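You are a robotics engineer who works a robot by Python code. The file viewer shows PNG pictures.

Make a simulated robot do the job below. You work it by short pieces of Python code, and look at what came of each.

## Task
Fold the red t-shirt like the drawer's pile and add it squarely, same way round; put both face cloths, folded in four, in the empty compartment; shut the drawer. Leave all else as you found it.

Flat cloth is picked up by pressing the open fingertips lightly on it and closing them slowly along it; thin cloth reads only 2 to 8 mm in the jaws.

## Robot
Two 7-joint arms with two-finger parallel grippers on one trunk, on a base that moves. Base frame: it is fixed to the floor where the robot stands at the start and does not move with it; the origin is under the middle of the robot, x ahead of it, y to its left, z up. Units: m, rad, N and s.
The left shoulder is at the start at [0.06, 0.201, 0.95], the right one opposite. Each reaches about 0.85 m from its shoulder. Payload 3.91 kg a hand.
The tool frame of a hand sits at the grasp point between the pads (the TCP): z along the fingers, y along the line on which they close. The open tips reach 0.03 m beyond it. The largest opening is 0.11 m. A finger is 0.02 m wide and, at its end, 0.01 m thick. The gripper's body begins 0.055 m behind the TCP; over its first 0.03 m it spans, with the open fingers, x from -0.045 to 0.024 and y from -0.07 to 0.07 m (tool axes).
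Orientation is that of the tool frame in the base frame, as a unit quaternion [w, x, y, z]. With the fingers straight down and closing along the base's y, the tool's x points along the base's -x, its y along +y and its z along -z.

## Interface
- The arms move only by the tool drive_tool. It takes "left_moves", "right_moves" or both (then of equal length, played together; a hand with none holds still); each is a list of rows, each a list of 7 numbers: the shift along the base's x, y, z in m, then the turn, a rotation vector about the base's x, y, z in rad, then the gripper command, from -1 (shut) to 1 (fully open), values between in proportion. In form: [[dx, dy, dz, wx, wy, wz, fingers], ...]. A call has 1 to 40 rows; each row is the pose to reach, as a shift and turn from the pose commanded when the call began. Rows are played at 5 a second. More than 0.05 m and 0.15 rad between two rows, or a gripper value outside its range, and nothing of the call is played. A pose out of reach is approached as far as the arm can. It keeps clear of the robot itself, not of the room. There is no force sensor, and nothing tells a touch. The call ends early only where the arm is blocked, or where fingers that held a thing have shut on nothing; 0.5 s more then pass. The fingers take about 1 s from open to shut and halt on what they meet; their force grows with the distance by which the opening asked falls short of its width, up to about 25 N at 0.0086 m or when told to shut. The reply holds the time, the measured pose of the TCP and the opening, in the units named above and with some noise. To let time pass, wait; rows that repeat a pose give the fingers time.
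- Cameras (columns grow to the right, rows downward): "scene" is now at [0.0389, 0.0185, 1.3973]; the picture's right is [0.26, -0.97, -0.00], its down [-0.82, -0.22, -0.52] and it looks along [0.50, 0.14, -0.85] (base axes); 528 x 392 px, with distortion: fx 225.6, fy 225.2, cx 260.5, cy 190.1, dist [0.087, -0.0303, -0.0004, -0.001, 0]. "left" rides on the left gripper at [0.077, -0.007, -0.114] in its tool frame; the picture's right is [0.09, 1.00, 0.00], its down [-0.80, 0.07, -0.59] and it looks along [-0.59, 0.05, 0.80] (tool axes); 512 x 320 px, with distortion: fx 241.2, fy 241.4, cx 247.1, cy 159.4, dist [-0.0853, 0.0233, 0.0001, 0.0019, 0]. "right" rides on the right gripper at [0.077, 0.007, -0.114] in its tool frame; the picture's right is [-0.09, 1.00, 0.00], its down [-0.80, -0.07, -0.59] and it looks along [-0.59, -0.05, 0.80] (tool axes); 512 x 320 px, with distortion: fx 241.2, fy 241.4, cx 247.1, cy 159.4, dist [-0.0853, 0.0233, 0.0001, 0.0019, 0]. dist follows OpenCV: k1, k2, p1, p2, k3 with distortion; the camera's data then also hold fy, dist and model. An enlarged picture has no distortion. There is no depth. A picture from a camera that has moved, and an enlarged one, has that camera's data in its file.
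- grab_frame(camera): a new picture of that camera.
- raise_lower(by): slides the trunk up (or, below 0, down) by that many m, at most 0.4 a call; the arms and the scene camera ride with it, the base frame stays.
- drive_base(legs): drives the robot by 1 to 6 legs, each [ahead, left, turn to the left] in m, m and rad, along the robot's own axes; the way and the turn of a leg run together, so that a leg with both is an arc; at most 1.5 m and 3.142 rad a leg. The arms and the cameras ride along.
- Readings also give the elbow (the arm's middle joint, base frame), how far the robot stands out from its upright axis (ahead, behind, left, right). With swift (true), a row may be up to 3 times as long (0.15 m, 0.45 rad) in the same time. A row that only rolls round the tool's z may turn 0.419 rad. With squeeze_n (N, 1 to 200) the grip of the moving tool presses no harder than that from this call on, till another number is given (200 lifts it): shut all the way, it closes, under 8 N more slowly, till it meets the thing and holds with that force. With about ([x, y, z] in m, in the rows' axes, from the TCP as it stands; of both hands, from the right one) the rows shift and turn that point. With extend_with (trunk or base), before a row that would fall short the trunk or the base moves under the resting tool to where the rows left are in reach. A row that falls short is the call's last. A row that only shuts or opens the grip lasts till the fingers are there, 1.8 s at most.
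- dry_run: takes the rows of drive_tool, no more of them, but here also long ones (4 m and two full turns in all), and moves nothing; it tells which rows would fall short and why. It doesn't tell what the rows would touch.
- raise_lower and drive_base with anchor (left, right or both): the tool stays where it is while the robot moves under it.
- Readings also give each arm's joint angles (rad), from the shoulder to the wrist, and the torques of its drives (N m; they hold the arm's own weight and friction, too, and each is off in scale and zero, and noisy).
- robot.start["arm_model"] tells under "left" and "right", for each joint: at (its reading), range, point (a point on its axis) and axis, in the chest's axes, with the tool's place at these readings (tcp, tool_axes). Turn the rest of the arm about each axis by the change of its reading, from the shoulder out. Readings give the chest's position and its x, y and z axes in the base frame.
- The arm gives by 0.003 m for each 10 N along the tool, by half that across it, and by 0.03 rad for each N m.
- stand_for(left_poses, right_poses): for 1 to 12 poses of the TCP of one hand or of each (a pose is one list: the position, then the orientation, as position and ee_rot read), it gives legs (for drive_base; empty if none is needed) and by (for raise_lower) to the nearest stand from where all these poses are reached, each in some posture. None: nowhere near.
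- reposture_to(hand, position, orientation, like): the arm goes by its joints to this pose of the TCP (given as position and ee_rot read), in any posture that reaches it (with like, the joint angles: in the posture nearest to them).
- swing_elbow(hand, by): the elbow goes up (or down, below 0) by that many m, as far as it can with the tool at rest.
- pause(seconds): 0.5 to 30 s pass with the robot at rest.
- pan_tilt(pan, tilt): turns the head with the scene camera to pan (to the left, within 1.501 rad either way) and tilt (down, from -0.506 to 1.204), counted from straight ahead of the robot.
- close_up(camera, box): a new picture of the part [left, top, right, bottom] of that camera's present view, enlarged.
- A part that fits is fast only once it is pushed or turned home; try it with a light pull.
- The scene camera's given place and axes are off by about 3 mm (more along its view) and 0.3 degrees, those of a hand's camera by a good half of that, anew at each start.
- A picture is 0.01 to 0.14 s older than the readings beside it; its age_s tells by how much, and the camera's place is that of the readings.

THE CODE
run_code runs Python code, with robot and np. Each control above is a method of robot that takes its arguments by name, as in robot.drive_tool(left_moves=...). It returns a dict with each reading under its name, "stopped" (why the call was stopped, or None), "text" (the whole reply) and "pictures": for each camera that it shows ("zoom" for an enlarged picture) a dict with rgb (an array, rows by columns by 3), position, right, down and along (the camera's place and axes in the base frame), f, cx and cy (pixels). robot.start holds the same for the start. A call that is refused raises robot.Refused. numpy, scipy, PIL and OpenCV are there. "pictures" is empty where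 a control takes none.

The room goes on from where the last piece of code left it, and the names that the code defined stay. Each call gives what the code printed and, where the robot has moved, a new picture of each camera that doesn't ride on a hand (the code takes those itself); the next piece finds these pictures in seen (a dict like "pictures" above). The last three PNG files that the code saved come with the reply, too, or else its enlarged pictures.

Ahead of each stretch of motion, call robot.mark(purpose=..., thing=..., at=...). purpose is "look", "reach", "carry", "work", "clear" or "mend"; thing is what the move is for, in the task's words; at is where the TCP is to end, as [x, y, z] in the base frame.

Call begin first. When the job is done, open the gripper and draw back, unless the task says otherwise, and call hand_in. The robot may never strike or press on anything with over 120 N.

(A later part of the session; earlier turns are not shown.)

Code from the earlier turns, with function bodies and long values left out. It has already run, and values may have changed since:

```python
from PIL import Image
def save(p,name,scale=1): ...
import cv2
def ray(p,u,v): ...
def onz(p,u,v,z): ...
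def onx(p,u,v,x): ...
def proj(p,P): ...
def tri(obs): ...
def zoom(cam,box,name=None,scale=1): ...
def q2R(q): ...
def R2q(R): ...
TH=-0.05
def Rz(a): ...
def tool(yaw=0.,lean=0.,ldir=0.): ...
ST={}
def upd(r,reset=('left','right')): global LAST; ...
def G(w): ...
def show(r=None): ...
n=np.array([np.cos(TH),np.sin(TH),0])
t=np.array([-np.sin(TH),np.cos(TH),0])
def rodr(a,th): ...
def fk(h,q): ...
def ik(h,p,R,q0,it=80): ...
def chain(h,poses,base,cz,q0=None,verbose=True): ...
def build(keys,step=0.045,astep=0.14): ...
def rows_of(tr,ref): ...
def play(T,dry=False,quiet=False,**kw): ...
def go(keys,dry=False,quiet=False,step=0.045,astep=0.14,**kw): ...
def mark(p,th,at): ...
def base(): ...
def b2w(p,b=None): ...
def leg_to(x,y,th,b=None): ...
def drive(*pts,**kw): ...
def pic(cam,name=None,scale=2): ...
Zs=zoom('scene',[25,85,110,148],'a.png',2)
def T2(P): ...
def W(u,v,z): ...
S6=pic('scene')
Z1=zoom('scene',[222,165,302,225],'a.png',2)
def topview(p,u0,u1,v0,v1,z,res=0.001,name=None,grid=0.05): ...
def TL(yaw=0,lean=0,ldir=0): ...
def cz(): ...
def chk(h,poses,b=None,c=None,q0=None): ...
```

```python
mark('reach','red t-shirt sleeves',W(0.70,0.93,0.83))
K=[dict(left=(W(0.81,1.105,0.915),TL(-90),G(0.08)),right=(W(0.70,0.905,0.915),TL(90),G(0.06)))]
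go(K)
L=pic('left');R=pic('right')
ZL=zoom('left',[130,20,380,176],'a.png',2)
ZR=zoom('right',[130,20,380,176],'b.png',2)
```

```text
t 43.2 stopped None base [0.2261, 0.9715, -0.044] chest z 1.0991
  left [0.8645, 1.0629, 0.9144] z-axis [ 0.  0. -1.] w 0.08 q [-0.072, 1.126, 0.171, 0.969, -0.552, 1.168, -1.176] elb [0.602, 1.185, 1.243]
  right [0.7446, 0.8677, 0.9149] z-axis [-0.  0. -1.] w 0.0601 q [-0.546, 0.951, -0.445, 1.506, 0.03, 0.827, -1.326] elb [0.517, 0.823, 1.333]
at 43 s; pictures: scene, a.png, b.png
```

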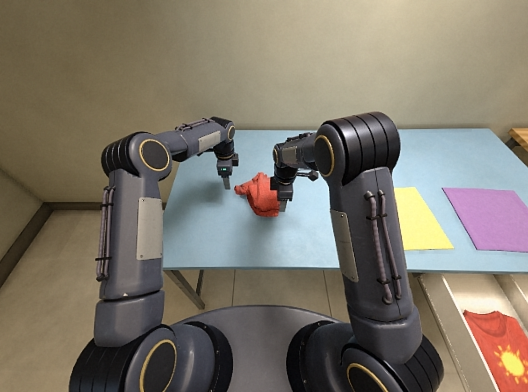

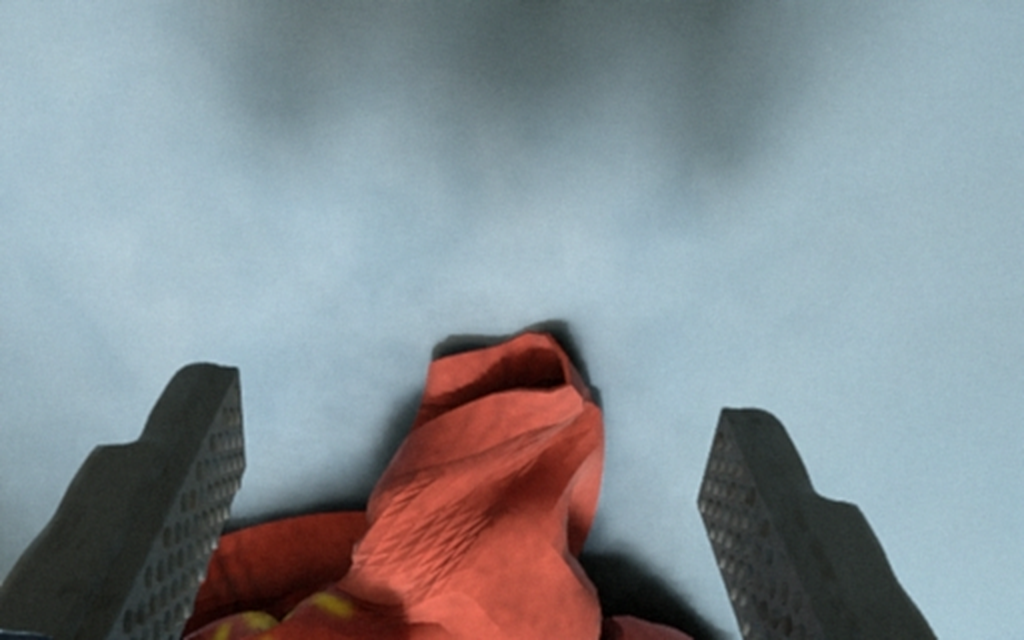

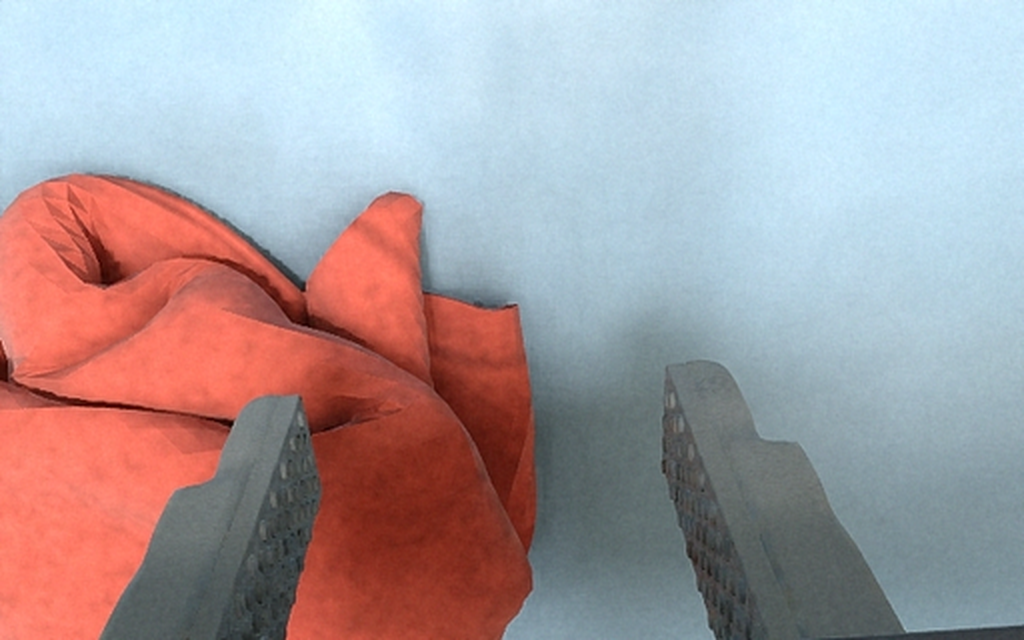

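```python
save(L,'a.png',2);save(R,'b.png',2)
Z2=zoom('scene',[232,168,276,201],'c.png',2)
```

```text
at 43 s; pictures: a.png, b.png, c.png
```

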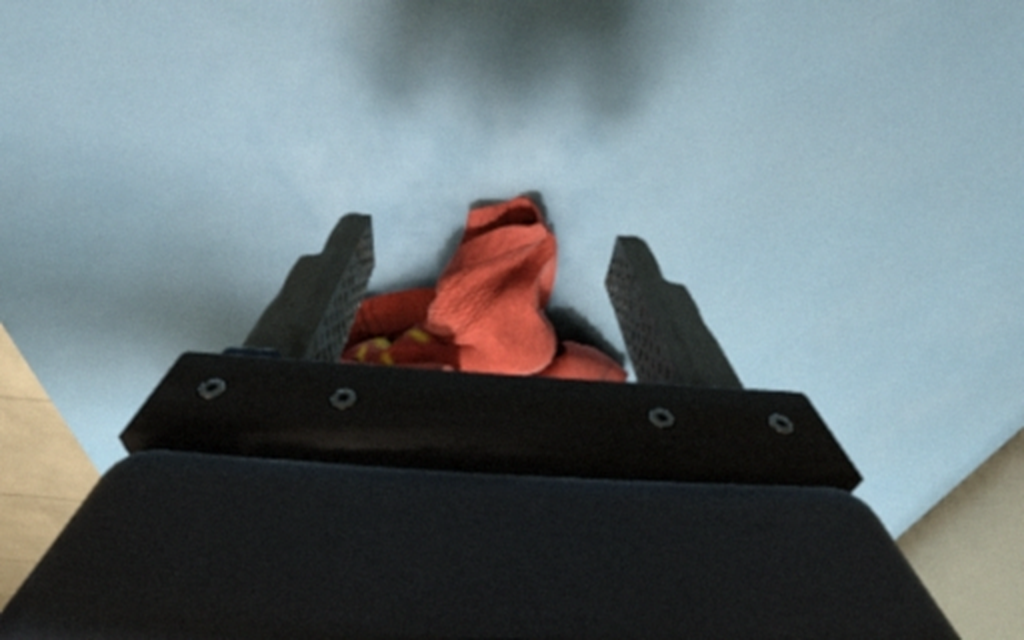

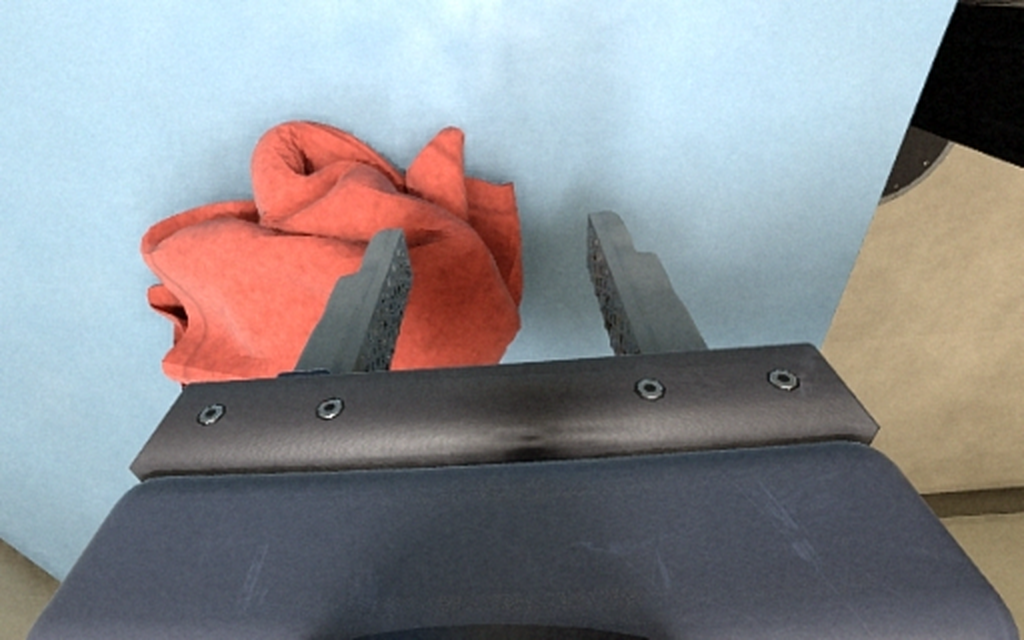

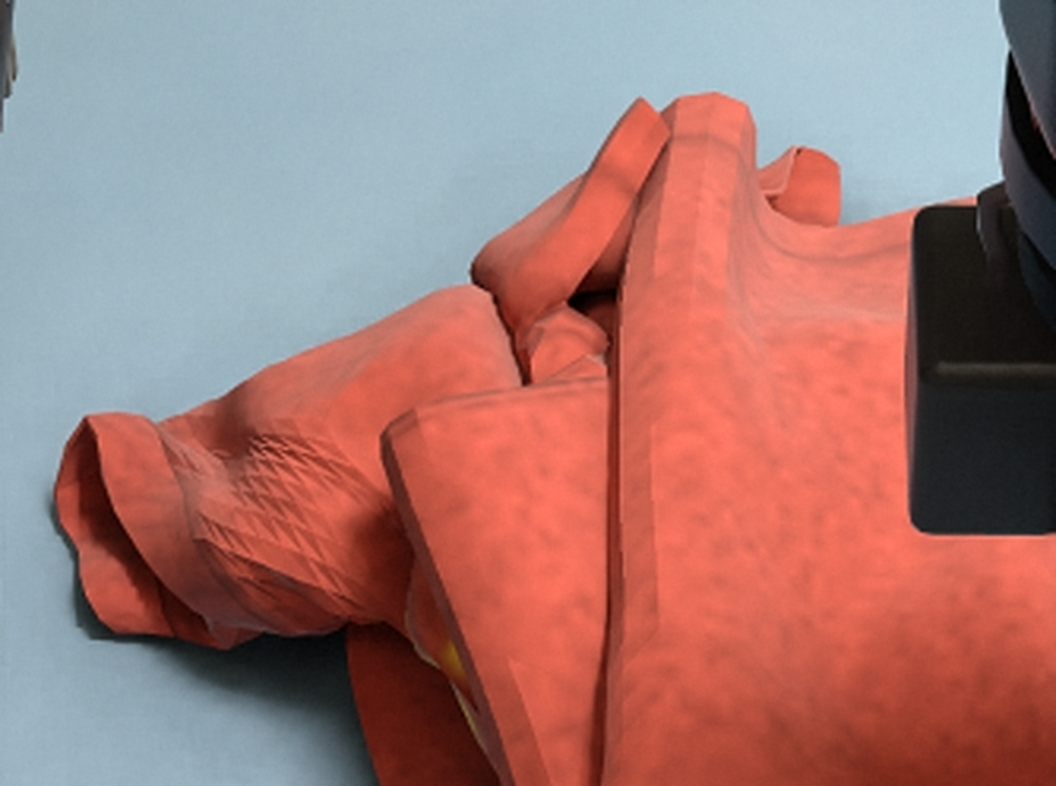

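```python
print(T2(tri([(Z1,733/2,668/2),(ZR,518/2,306/2)])[0]),T2(tri([(Z1,183/2,385/2),(ZL,430/2,362/2)])[0]))
print([T2(onz(ZL,a/2,b/2,0.815)) for a,b in [(405,450),(604,420),(540,335)]])
mark('reach','red t-shirt collar and cuff',W(0.697,0.921,0.83))
go([dict(left=(W(0.817,1.078,0.875),None,G(0.072)),right=(W(0.695,0.919,0.875),TL(0),G(0.054))),
    dict(left=(W(0.817,1.075,0.842),),right=(W(0.697,0.921,0.842),),n=2),
    dict(left=(W(0.817,1.075,0.831),),right=(W(0.697,0.921,0.829),),n=3)])
print(T2(ST['left'][0]),T2(ST['right'][0]),LAST['right_joint torques'],LAST['left_joint torques'])
ZL=zoom('left',[130,60,380,216],'a.png',2)
ZR=zoom('right',[130,60,380,216],'b.png',2)
```

```text
[0.6922 0.9145 0.8035] [0.7987 1.0856 0.807 ]
[array([0.7955, 1.0617, 0.815 ]), array([0.8452, 1.0748, 0.815 ]), array([0.8262, 1.0957, 0.815 ])]
t 46.9 stopped None base [0.2261, 0.9715, -0.044] chest z 1.0999
  left [0.8693, 1.0331, 0.8308] z-axis [ 0.  0. -1.] w 0.071 q [-0.084, 1.325, 0.145, 0.871, -0.571, 1.066, -1.143] elb [0.623, 1.157, 1.187]
  right [0.7427, 0.8839, 0.8342] z-axis [ 0.    0.01 -1.  ] w 0.0539 q [-0.679, 1.237, -0.712, 1.484, 0.534, 0.728, -0.073] elb [0.534, 0.906, 1.273]
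[0.8166 1.0753 0.8308] [0.6976 0.9199 0.8342] [-3.19, -12.56, -0.78, -2.05, 0.05, -0.25, -0.01] [-7.81, -14.23, 2.32, -2.91, -0.15, -0.05, -0.35]
at 47 s; pictures: scene, a.png, b.png
```

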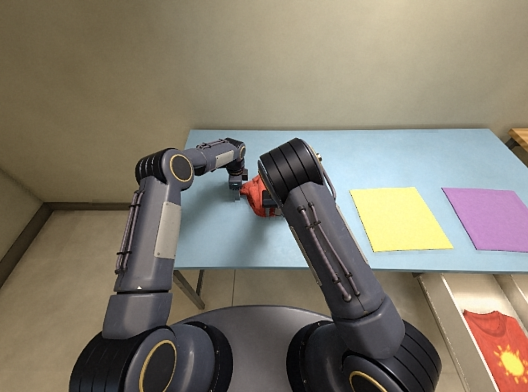

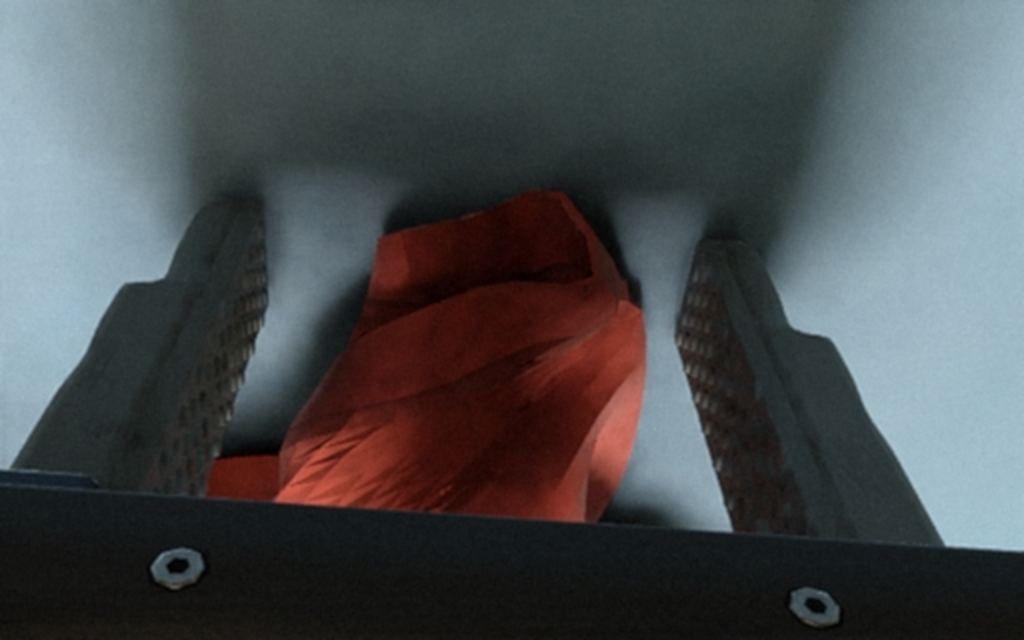

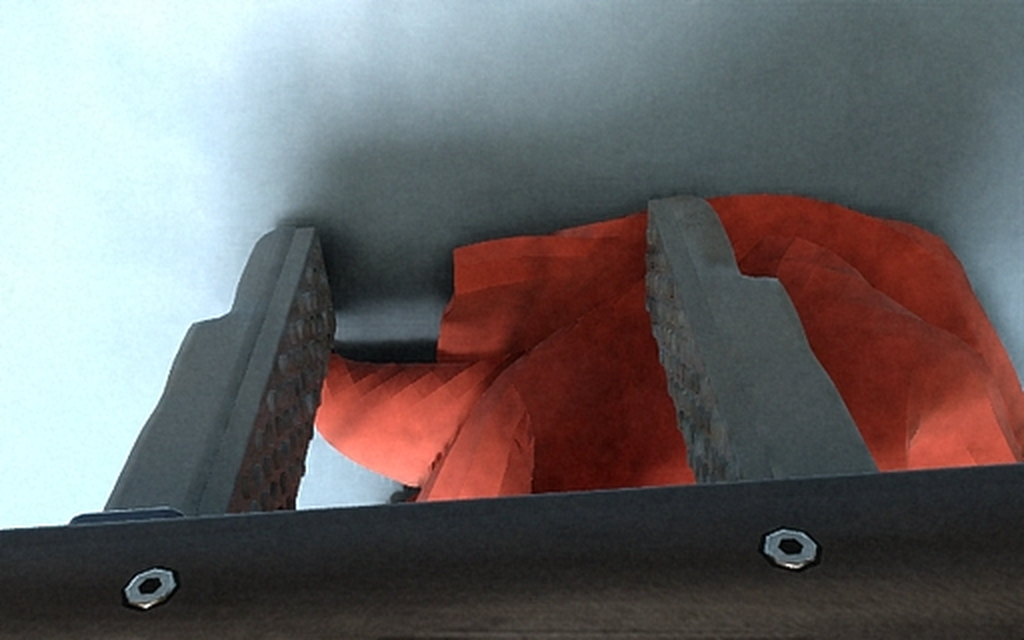

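```python
mark('mend','red t-shirt cuff',W(0.700,0.918,0.83))
go([dict(right=(W(0.695,0.920,0.842),)),dict(right=(W(0.676,0.918,0.841),),n=2),dict(right=(W(0.678,0.918,0.837),)),dict(right=(W(0.700,0.918,0.837),),n=3),dict(right=(W(0.700,0.918,0.829),),n=2)],quiet=True)
print(T2(ST['left'][0]),T2(ST['right'][0]),LAST['right_joint torques'])
ZR=zoom('right',[130,60,380,216],'b.png',2)
```

```text
[0.8167 1.0752 0.8313] [0.6997 0.9171 0.8315] [-3.76, -13.79, -1.09, -2.34, 0.1, -0.18, -0.02]
at 50 s; pictures: scene, b.png
```

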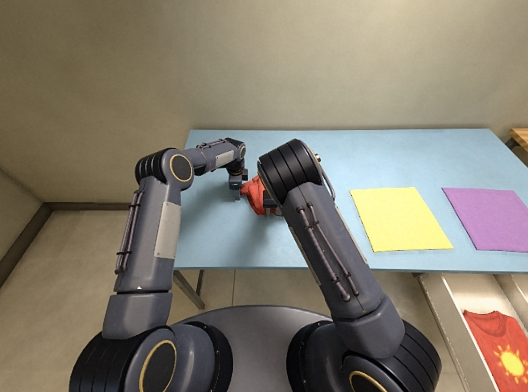

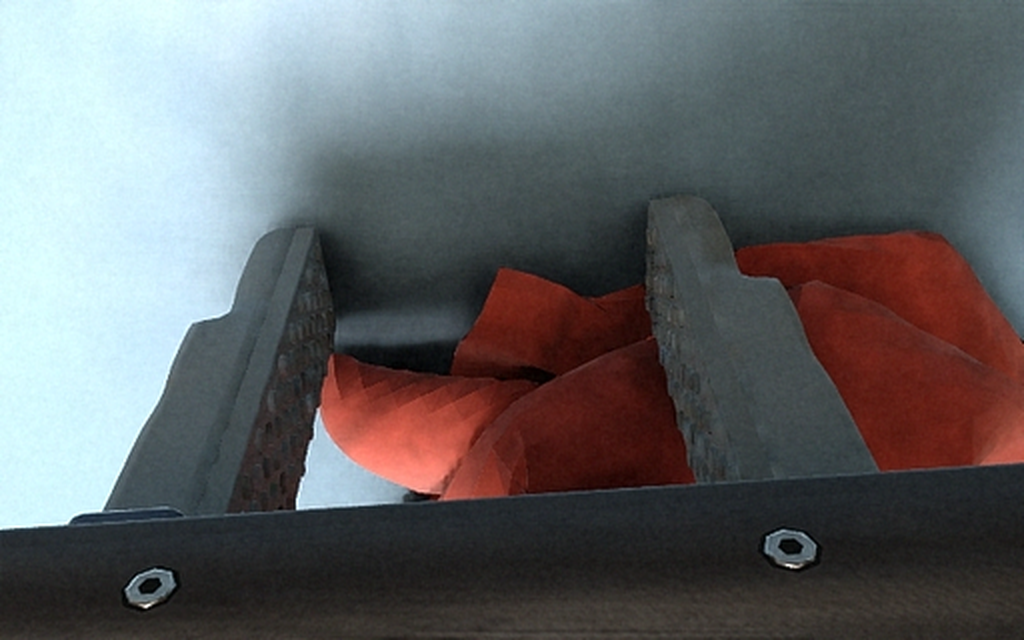

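```python
mark('work','red t-shirt',W(0.70,0.90,0.88))
go([dict(left=(None,None,-1),right=(None,None,-1),n=8)])
ZR=zoom('right',[130,60,380,216],'a.png',2)
go([dict(left=(W(0.817,1.085,0.88),),right=(W(0.695,0.905,0.88),),n=3)])
ZL=zoom('left',[130,20,380,176],'b.png',2)
ZR=zoom('right',[130,20,380,176],'c.png',2)
```

```text
t 53.2 stopped None base [0.2261, 0.9715, -0.044] chest z 1.0996
  left [0.8696, 1.0327, 0.8308] z-axis [-0. -0. -1.] w 0.0049 q [-0.082, 1.326, 0.15, 0.86, -0.565, 1.077, -1.148] elb [0.623, 1.157, 1.186]
  right [0.7455, 0.882, 0.8316] z-axis [ 0.01  0.01 -1.  ] w 0.0024 q [-0.677, 1.244, -0.719, 1.48, 0.548, 0.723, -0.086] elb [0.535, 0.906, 1.27]
t 55.6 stopped None base [0.2261, 0.9715, -0.044] chest z 1.0996
  left [0.8701, 1.0433, 0.8796] z-axis [-0. -0. -1.] w 0.0048 q [-0.087, 1.225, 0.161, 0.901, -0.55, 1.141, -1.164] elb [0.613, 1.168, 1.217]
  right [0.7389, 0.869, 0.8805] z-axis [ 0.    0.01 -1.  ] w 0.0023 q [-0.723, 1.127, -0.766, 1.536, 0.496, 0.792, -0.08] elb [0.514, 0.896, 1.305]
at 56 s; pictures: scene, a.png, b.png, c.png
```

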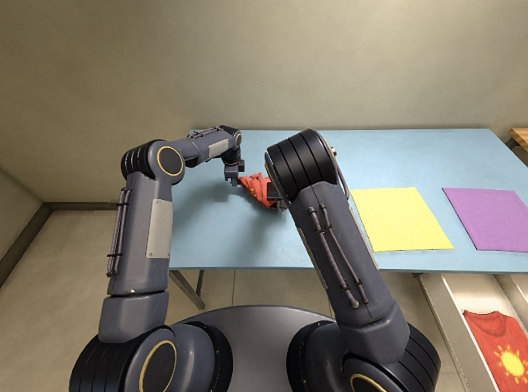

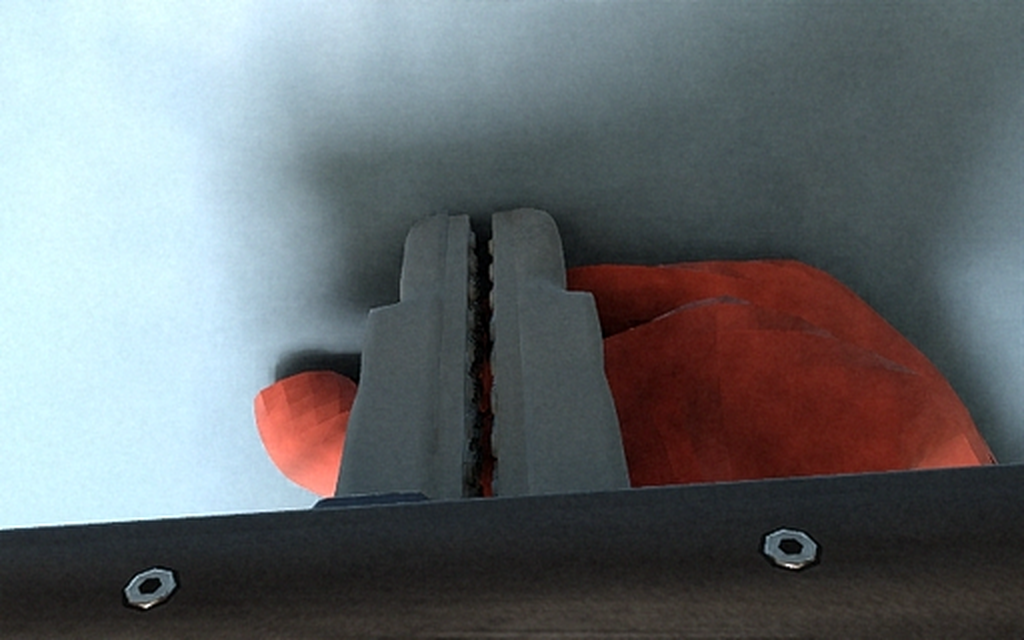

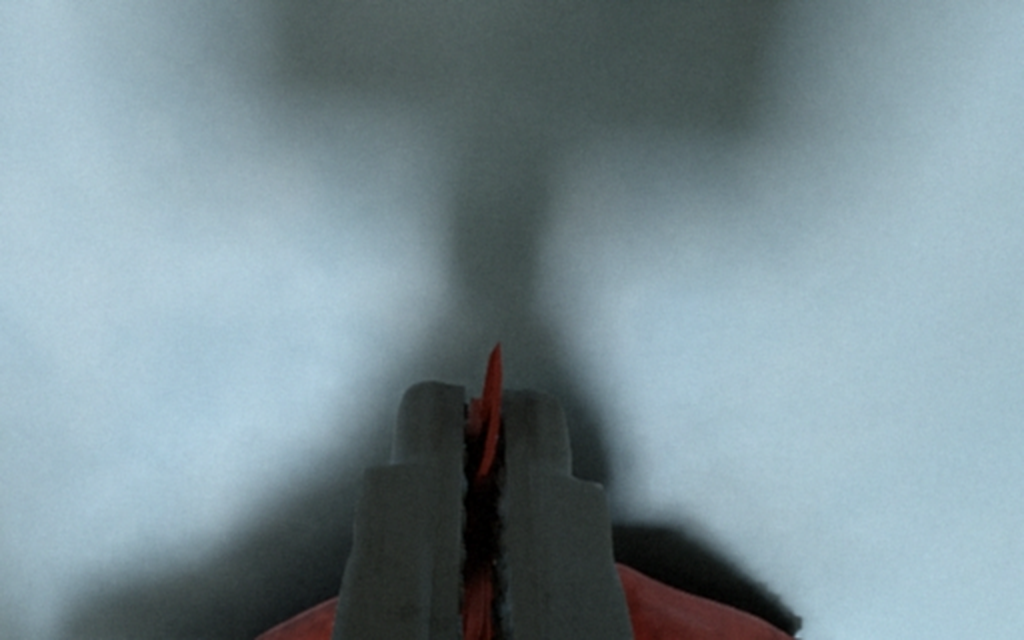

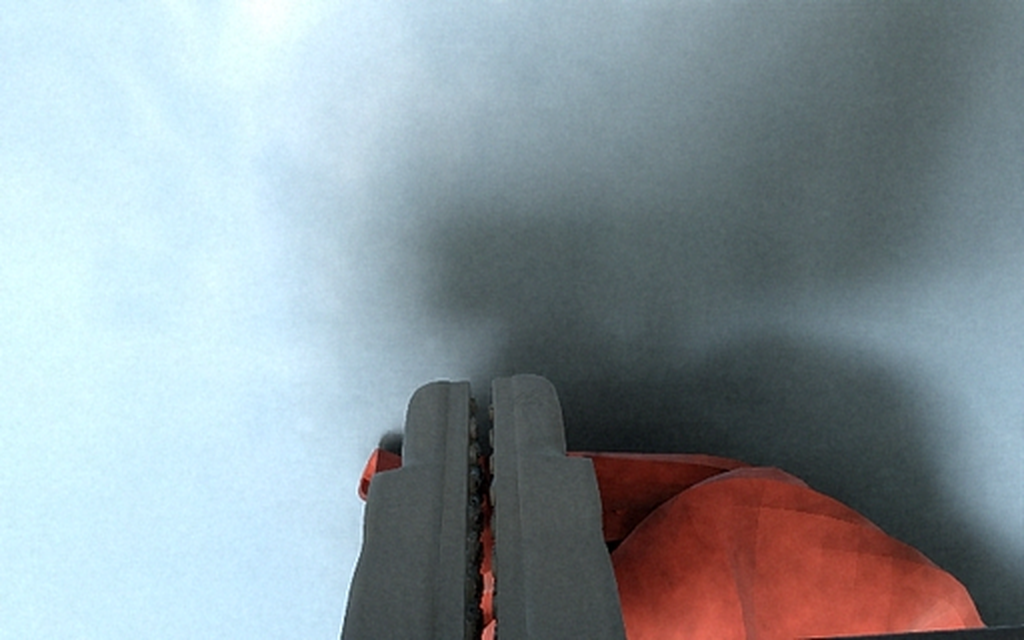

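```python
mark('work','red t-shirt',W(0.76,1.10,1.33))
K=[dict(left=(W(0.79,1.10,1.08),TL(-90,15)),right=(W(0.72,0.90,1.06),TL(15,15)),step=0.035),
   dict(left=(W(0.76,1.10,1.33),TL(-90,45)),right=(W(0.74,0.89,1.28),TL(30,45)),step=0.035)]
go(K,dry=True)
go(K)
S=pic('scene','a.png')
```

```text
DRY 14 rows: every row is in reach
t 59.7 stopped None base [0.2261, 0.9715, -0.044] chest z 1.0993
  left [0.8137, 1.0615, 1.3294] z-axis [ 0.7  -0.03 -0.71] w 0.0047 q [-0.386, 0.356, 0.18, 1.194, -0.764, 1.094, -1.004] elb [0.408, 1.231, 1.412]
  right [0.7823, 0.8516, 1.2795] z-axis [ 0.71 -0.04 -0.71] w 0.0023 q [-1.316, 0.539, -1.19, 1.428, -0.012, 0.784, -0.288] elb [0.325, 0.8219, 1.43]
at 61 s; pictures: scene, a.png
```

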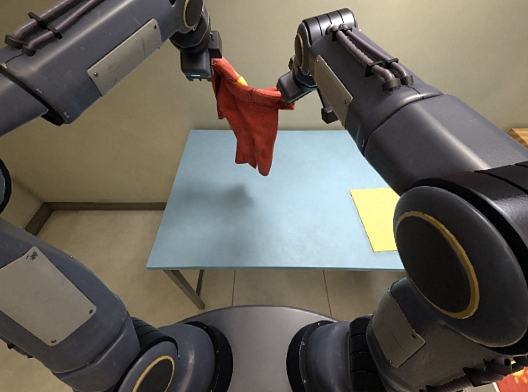

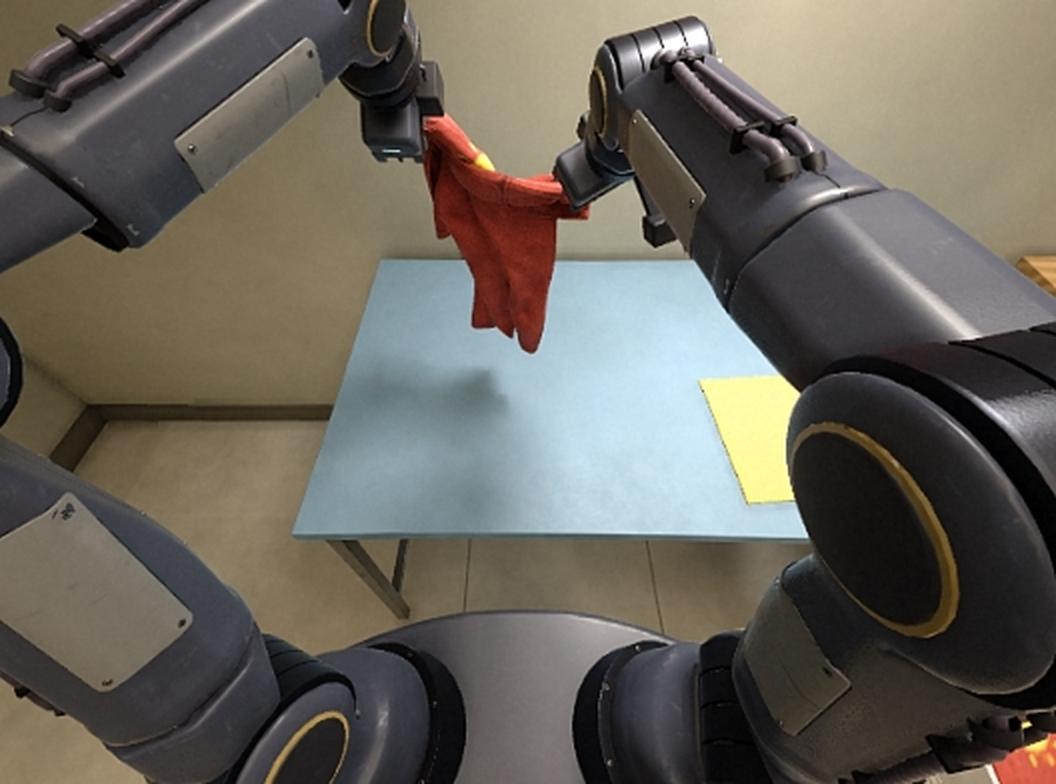

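```python
Z=zoom('scene',[170,45,350,180],'a.png',2)
L=pic('left','b.png');R=pic('right','c.png')
```

```text
at 61 s; pictures: a.png, b.png, c.png
```

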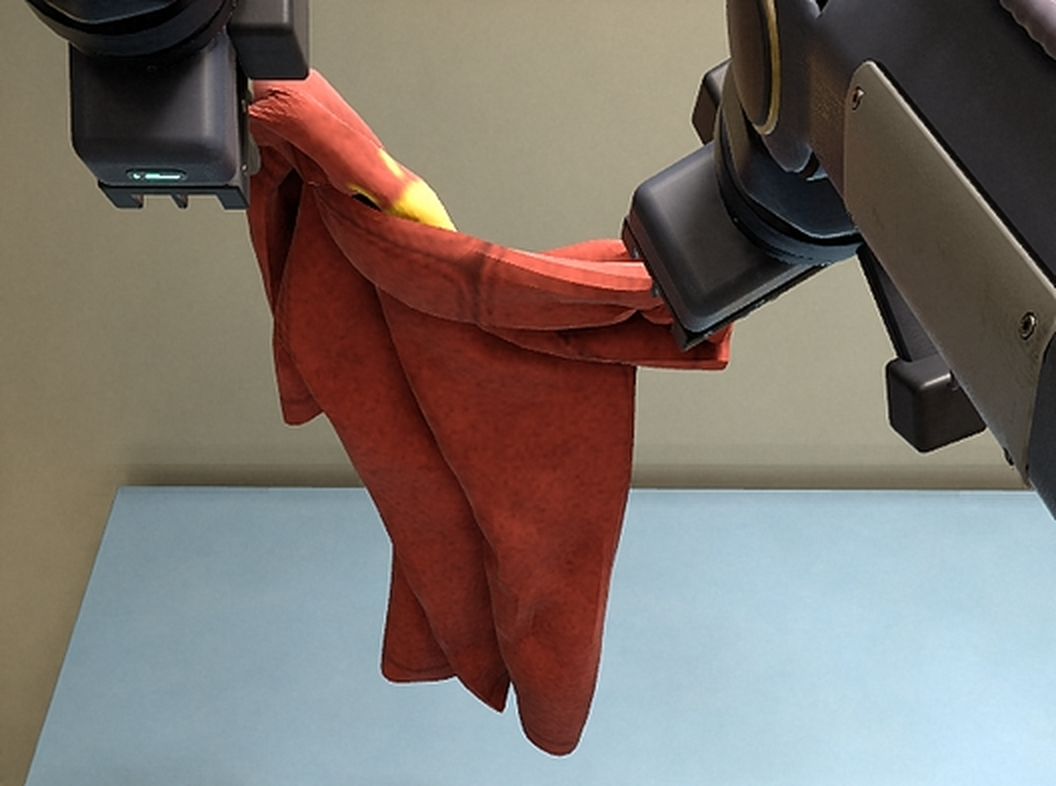

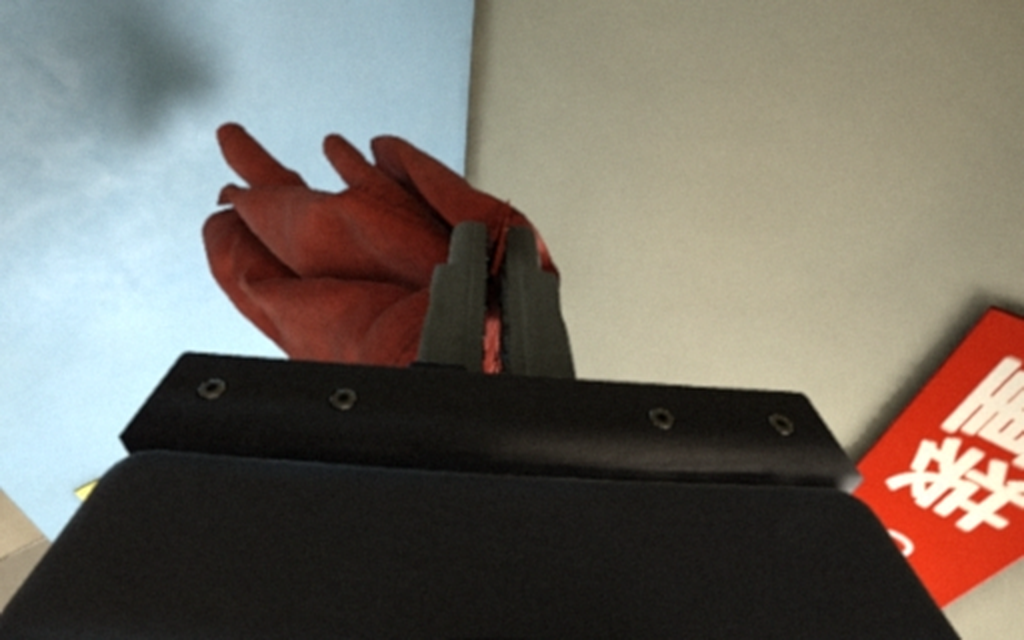

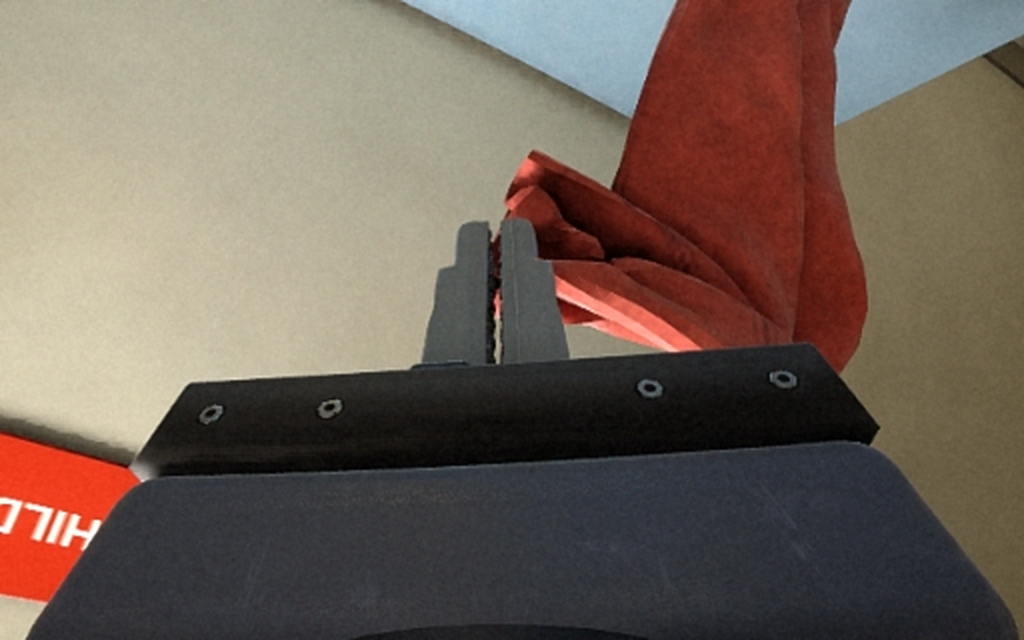

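```python
mark('work','red t-shirt',W(0.59,1.05,0.845))
K=[dict(left=(W(0.92,1.06,1.30),TL(-45,55)),right=(W(0.92,0.85,1.24),TL(20,55))),
   dict(left=(W(0.90,1.06,1.20),TL(-20,48)),right=(W(0.91,0.85,1.14),TL(15,48)),step=0.035),
   dict(left=(W(0.80,1.06,1.04),TL(0,38)),right=(W(0.83,0.845,1.00),TL(10,38)),step=0.035),
   dict(left=(W(0.68,1.055,0.91),TL(0,25)),right=(W(0.725,0.84,0.89),TL(10,25)),step=0.035),
   dict(left=(W(0.57,1.05,0.845),TL(0,15)),right=(W(0.63,0.835,0.842),TL(10,15)),step=0.03)]
go(K,dry=True)
go(K)
Z=zoom('scene',[190,140,340,252],'a.png',2)
```

```text
DRY 27 rows: every row is in reach
t 67.7 stopped None base [0.2261, 0.9715, -0.044] chest z 1.0994
  left [0.6219, 1.0201, 0.8444] z-axis [ 0.26 -0.01 -0.97] w 0.0046 q [-0.812, 0.99, -0.508, 2.142, -0.724, 0.014, 1.199] elb [0.485, 1.031, 1.344]
  right [0.6704, 0.8026, 0.8424] z-axis [ 0.26 -0.02 -0.97] w 0.0022 q [-0.531, 0.929, -0.536, 2.028, 0.379, 0.072, -0.363] elb [0.515, 0.815, 1.337]
at 68 s; pictures: scene, a.png
```

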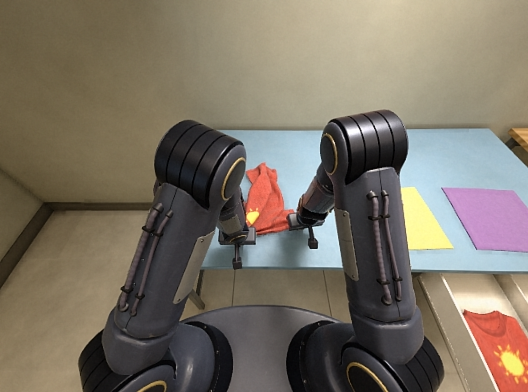

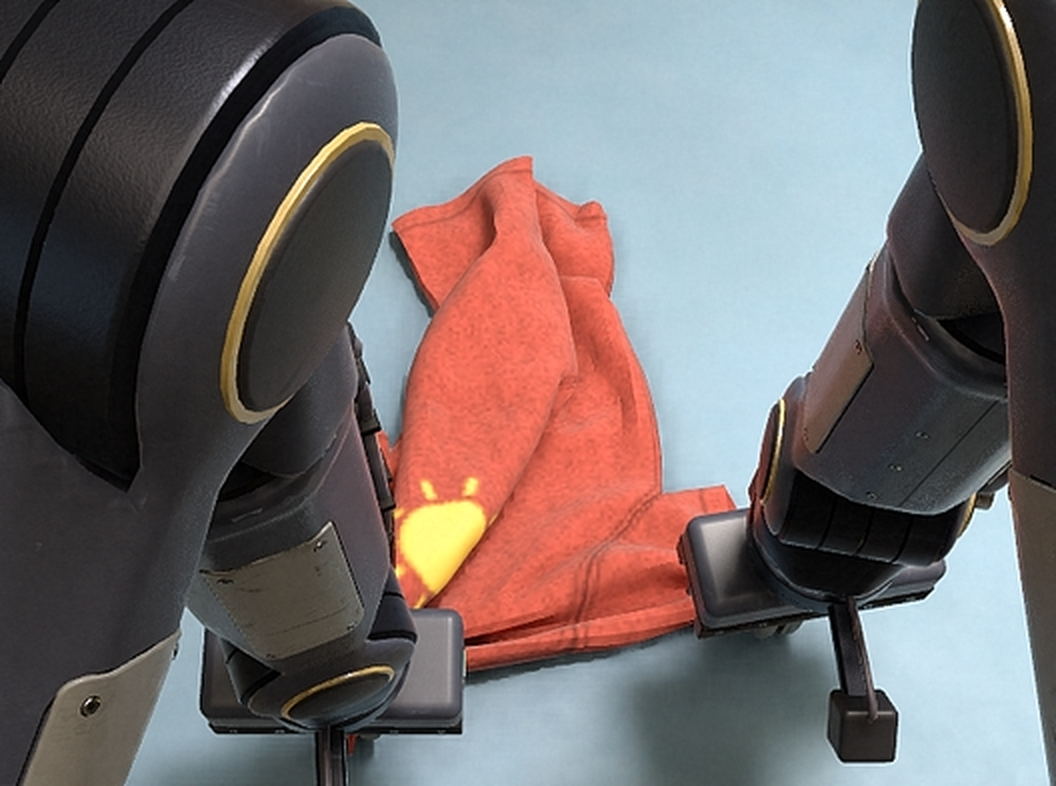

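```python
mark('clear','red t-shirt',W(0.62,1.22,0.95))
go([dict(left=(None,None,G(0.04)),right=(None,None,G(0.04)),n=2),
    dict(left=(W(0.565,1.055,0.90),None,G(0.05)),right=(W(0.62,0.835,0.90),None,G(0.05)),n=2),
    dict(left=(W(0.60,1.25,0.96),TL(-45,0),G(0.06)),right=(W(0.60,0.84,0.95),TL(55,0),G(0.06)))])
Z=zoom('scene',[180,140,340,260],'a.png',2)
L=pic('left','b.png');R=pic('right','c.png')
```

```text
t 75.5 stopped None base [0.2261, 0.9715, -0.044] chest z 1.0995
  left [0.6612, 1.2196, 0.96] z-axis [ 0. -0. -1.] w 0.0586 q [0.244, 0.44, 0.166, 1.923, -0.574, 0.833, -0.485] elb [0.442, 1.3, 1.375]
  right [0.6406, 0.8092, 0.9508] z-axis [-0.  0. -1.] w 0.0583 q [-0.693, 0.66, -0.634, 1.944, 0.044, 0.696, -0.829] elb [0.44, 0.792, 1.396]
at 76 s; pictures: scene, a.png, b.png, c.png
```

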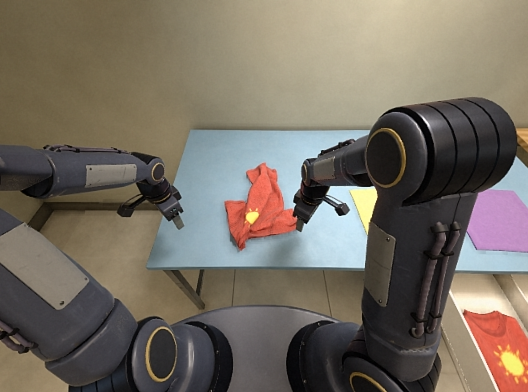

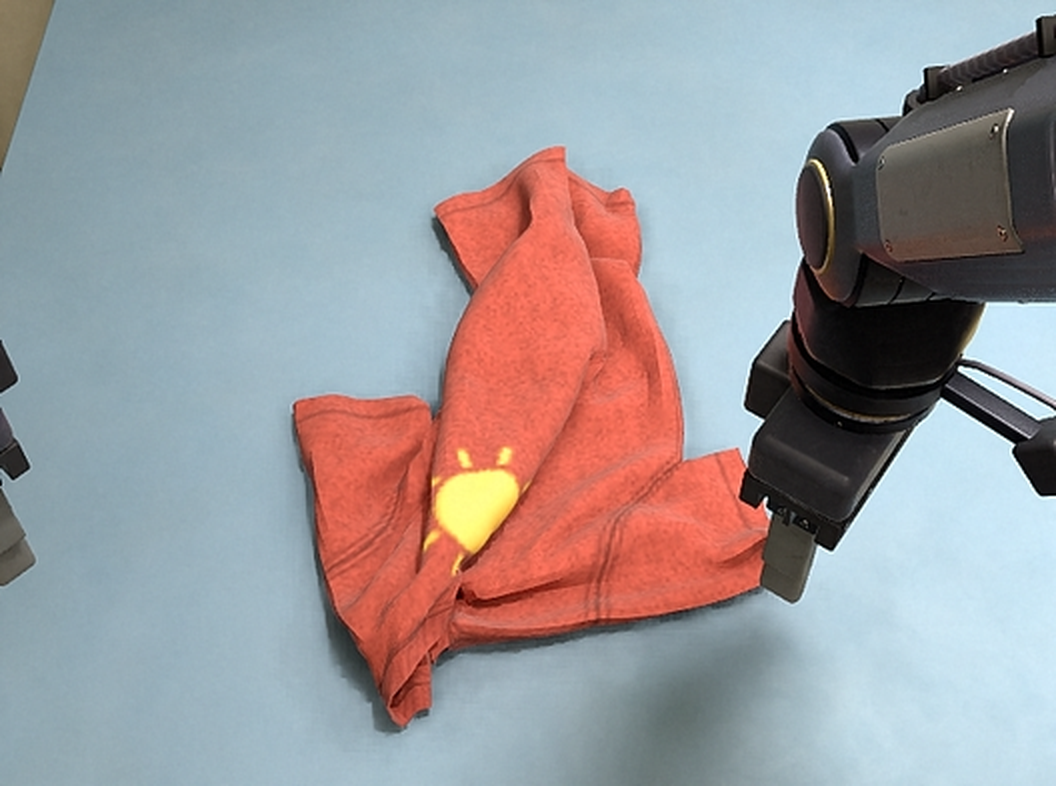

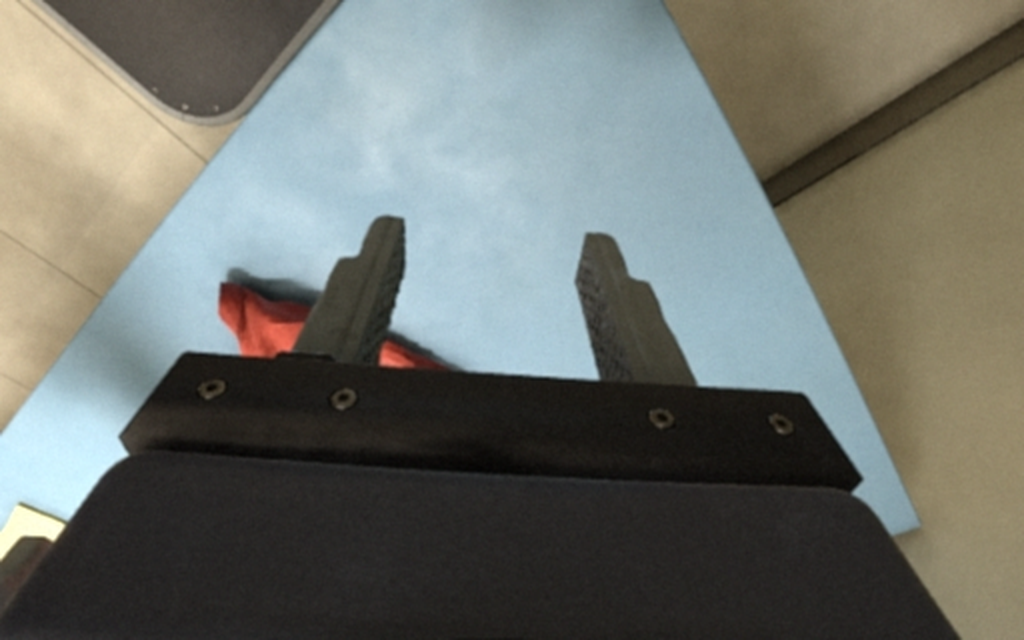

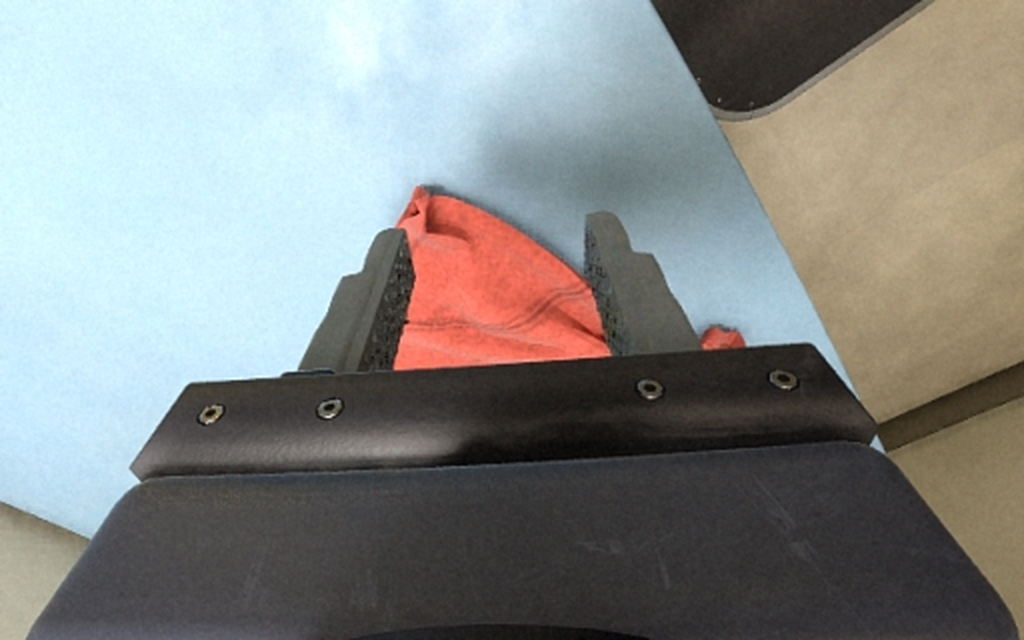

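```python
Zt=zoom('scene',[215,190,315,265])
_=topview(Zt,0.53,0.82,0.80,1.16,0.808,res=0.00035,name='a.png',grid=0.025)
_=topview(Z,0.52,1.06,0.76,1.2,0.808,res=0.0006,name='b.png')
print(T2(onz(L,225/2,122/2,0.25)),T2(onz(R,745/2,120/2,0.25)))
```

```text
[0.4016 0.8214 0.25  ] [0.3551 1.1986 0.25  ]
at 76 s; pictures: a.png, b.png
```

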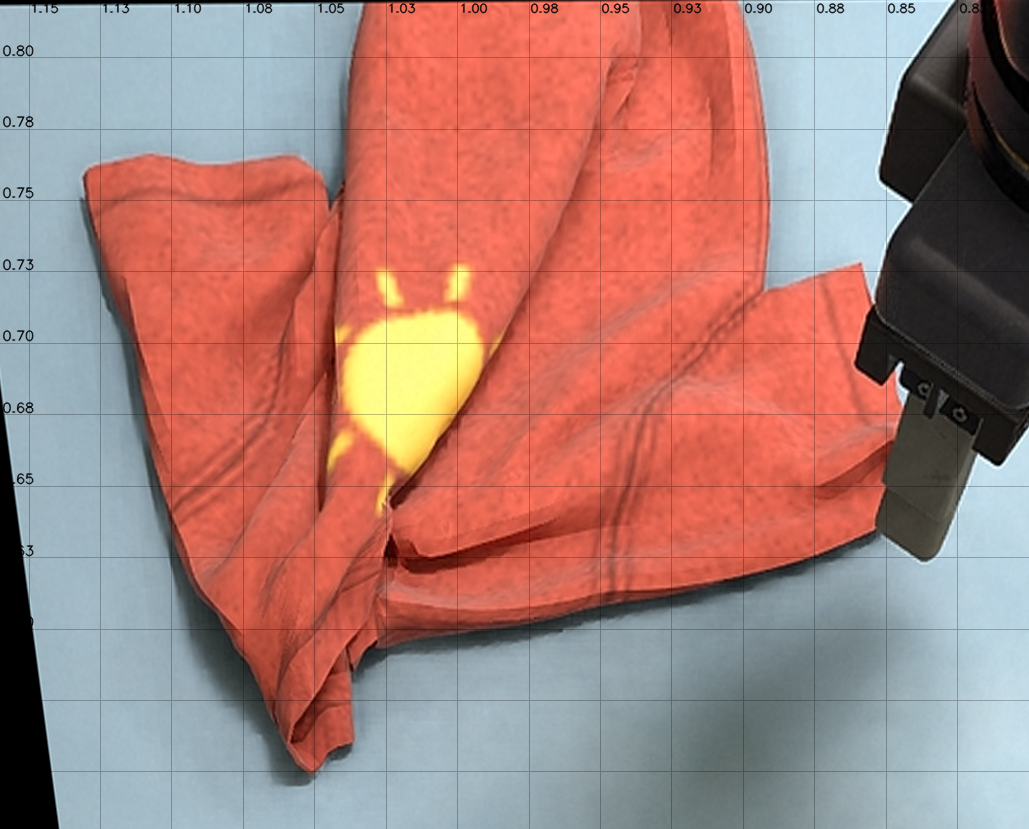

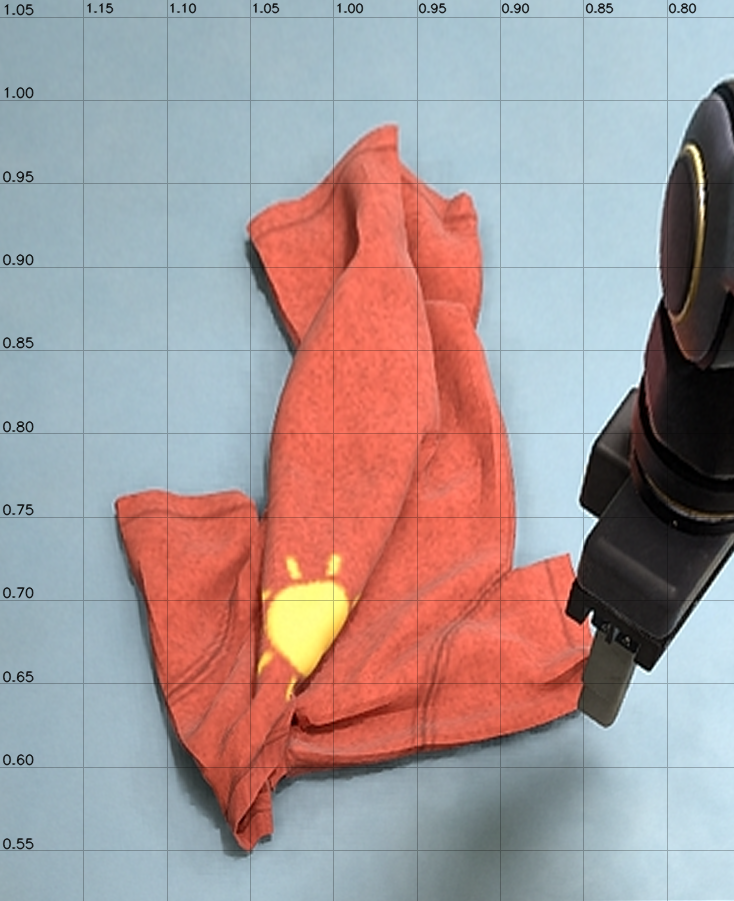

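```python
E=np.array([0.641,1.1005]);nin=np.array([0.28,-0.96]);c=E+0.006*nin
mark('reach','red t-shirt shoulder',W(c[0],c[1],0.829))
K=[dict(left=(W(0.66,1.36,1.02),TL(-70,25,-90)),right=(W(0.62,1.0,0.92),TL(30),G(0.046))),
   dict(left=(W(0.68,1.37,1.06),TL(-90,45,-90)),right=(W(c[0],c[1],0.875),TL(16)))]
go(K+[dict(right=(W(c[0],c[1],0.829),))],dry=True)
go(K)
ZR=zoom('right',[130,30,380,186],'b.png',2)
print(proj(ZR,[W(E[0],E[1],0.806),W(*(E+0.029*nin),0.806),W(*(E-0.017*nin),0.80)])*2)
```

```text
DRY 11 rows: every row is in reach
t 78.5 stopped None base [0.2261, 0.9715, -0.044] chest z 1.0999
  left [0.7479, 1.3351, 1.0592] z-axis [-0.04 -0.71 -0.71] w 0.0586 q [0.836, 0.735, 0.569, 1.054, 0.031, 1.606, -1.939] elb [0.458, 1.406, 1.278]
  right [0.6962, 1.0625, 0.8749] z-axis [-0. -0. -1.] w 0.0462 q [-0.983, 1.292, -0.616, 1.339, 0.431, 0.88, 0.113] elb [0.469, 0.98, 1.281]
[[506.0703 304.9583]
 [366.5571 316.7256]
 [586.276  286.7587]]
at 79 s; pictures: scene, b.png
```

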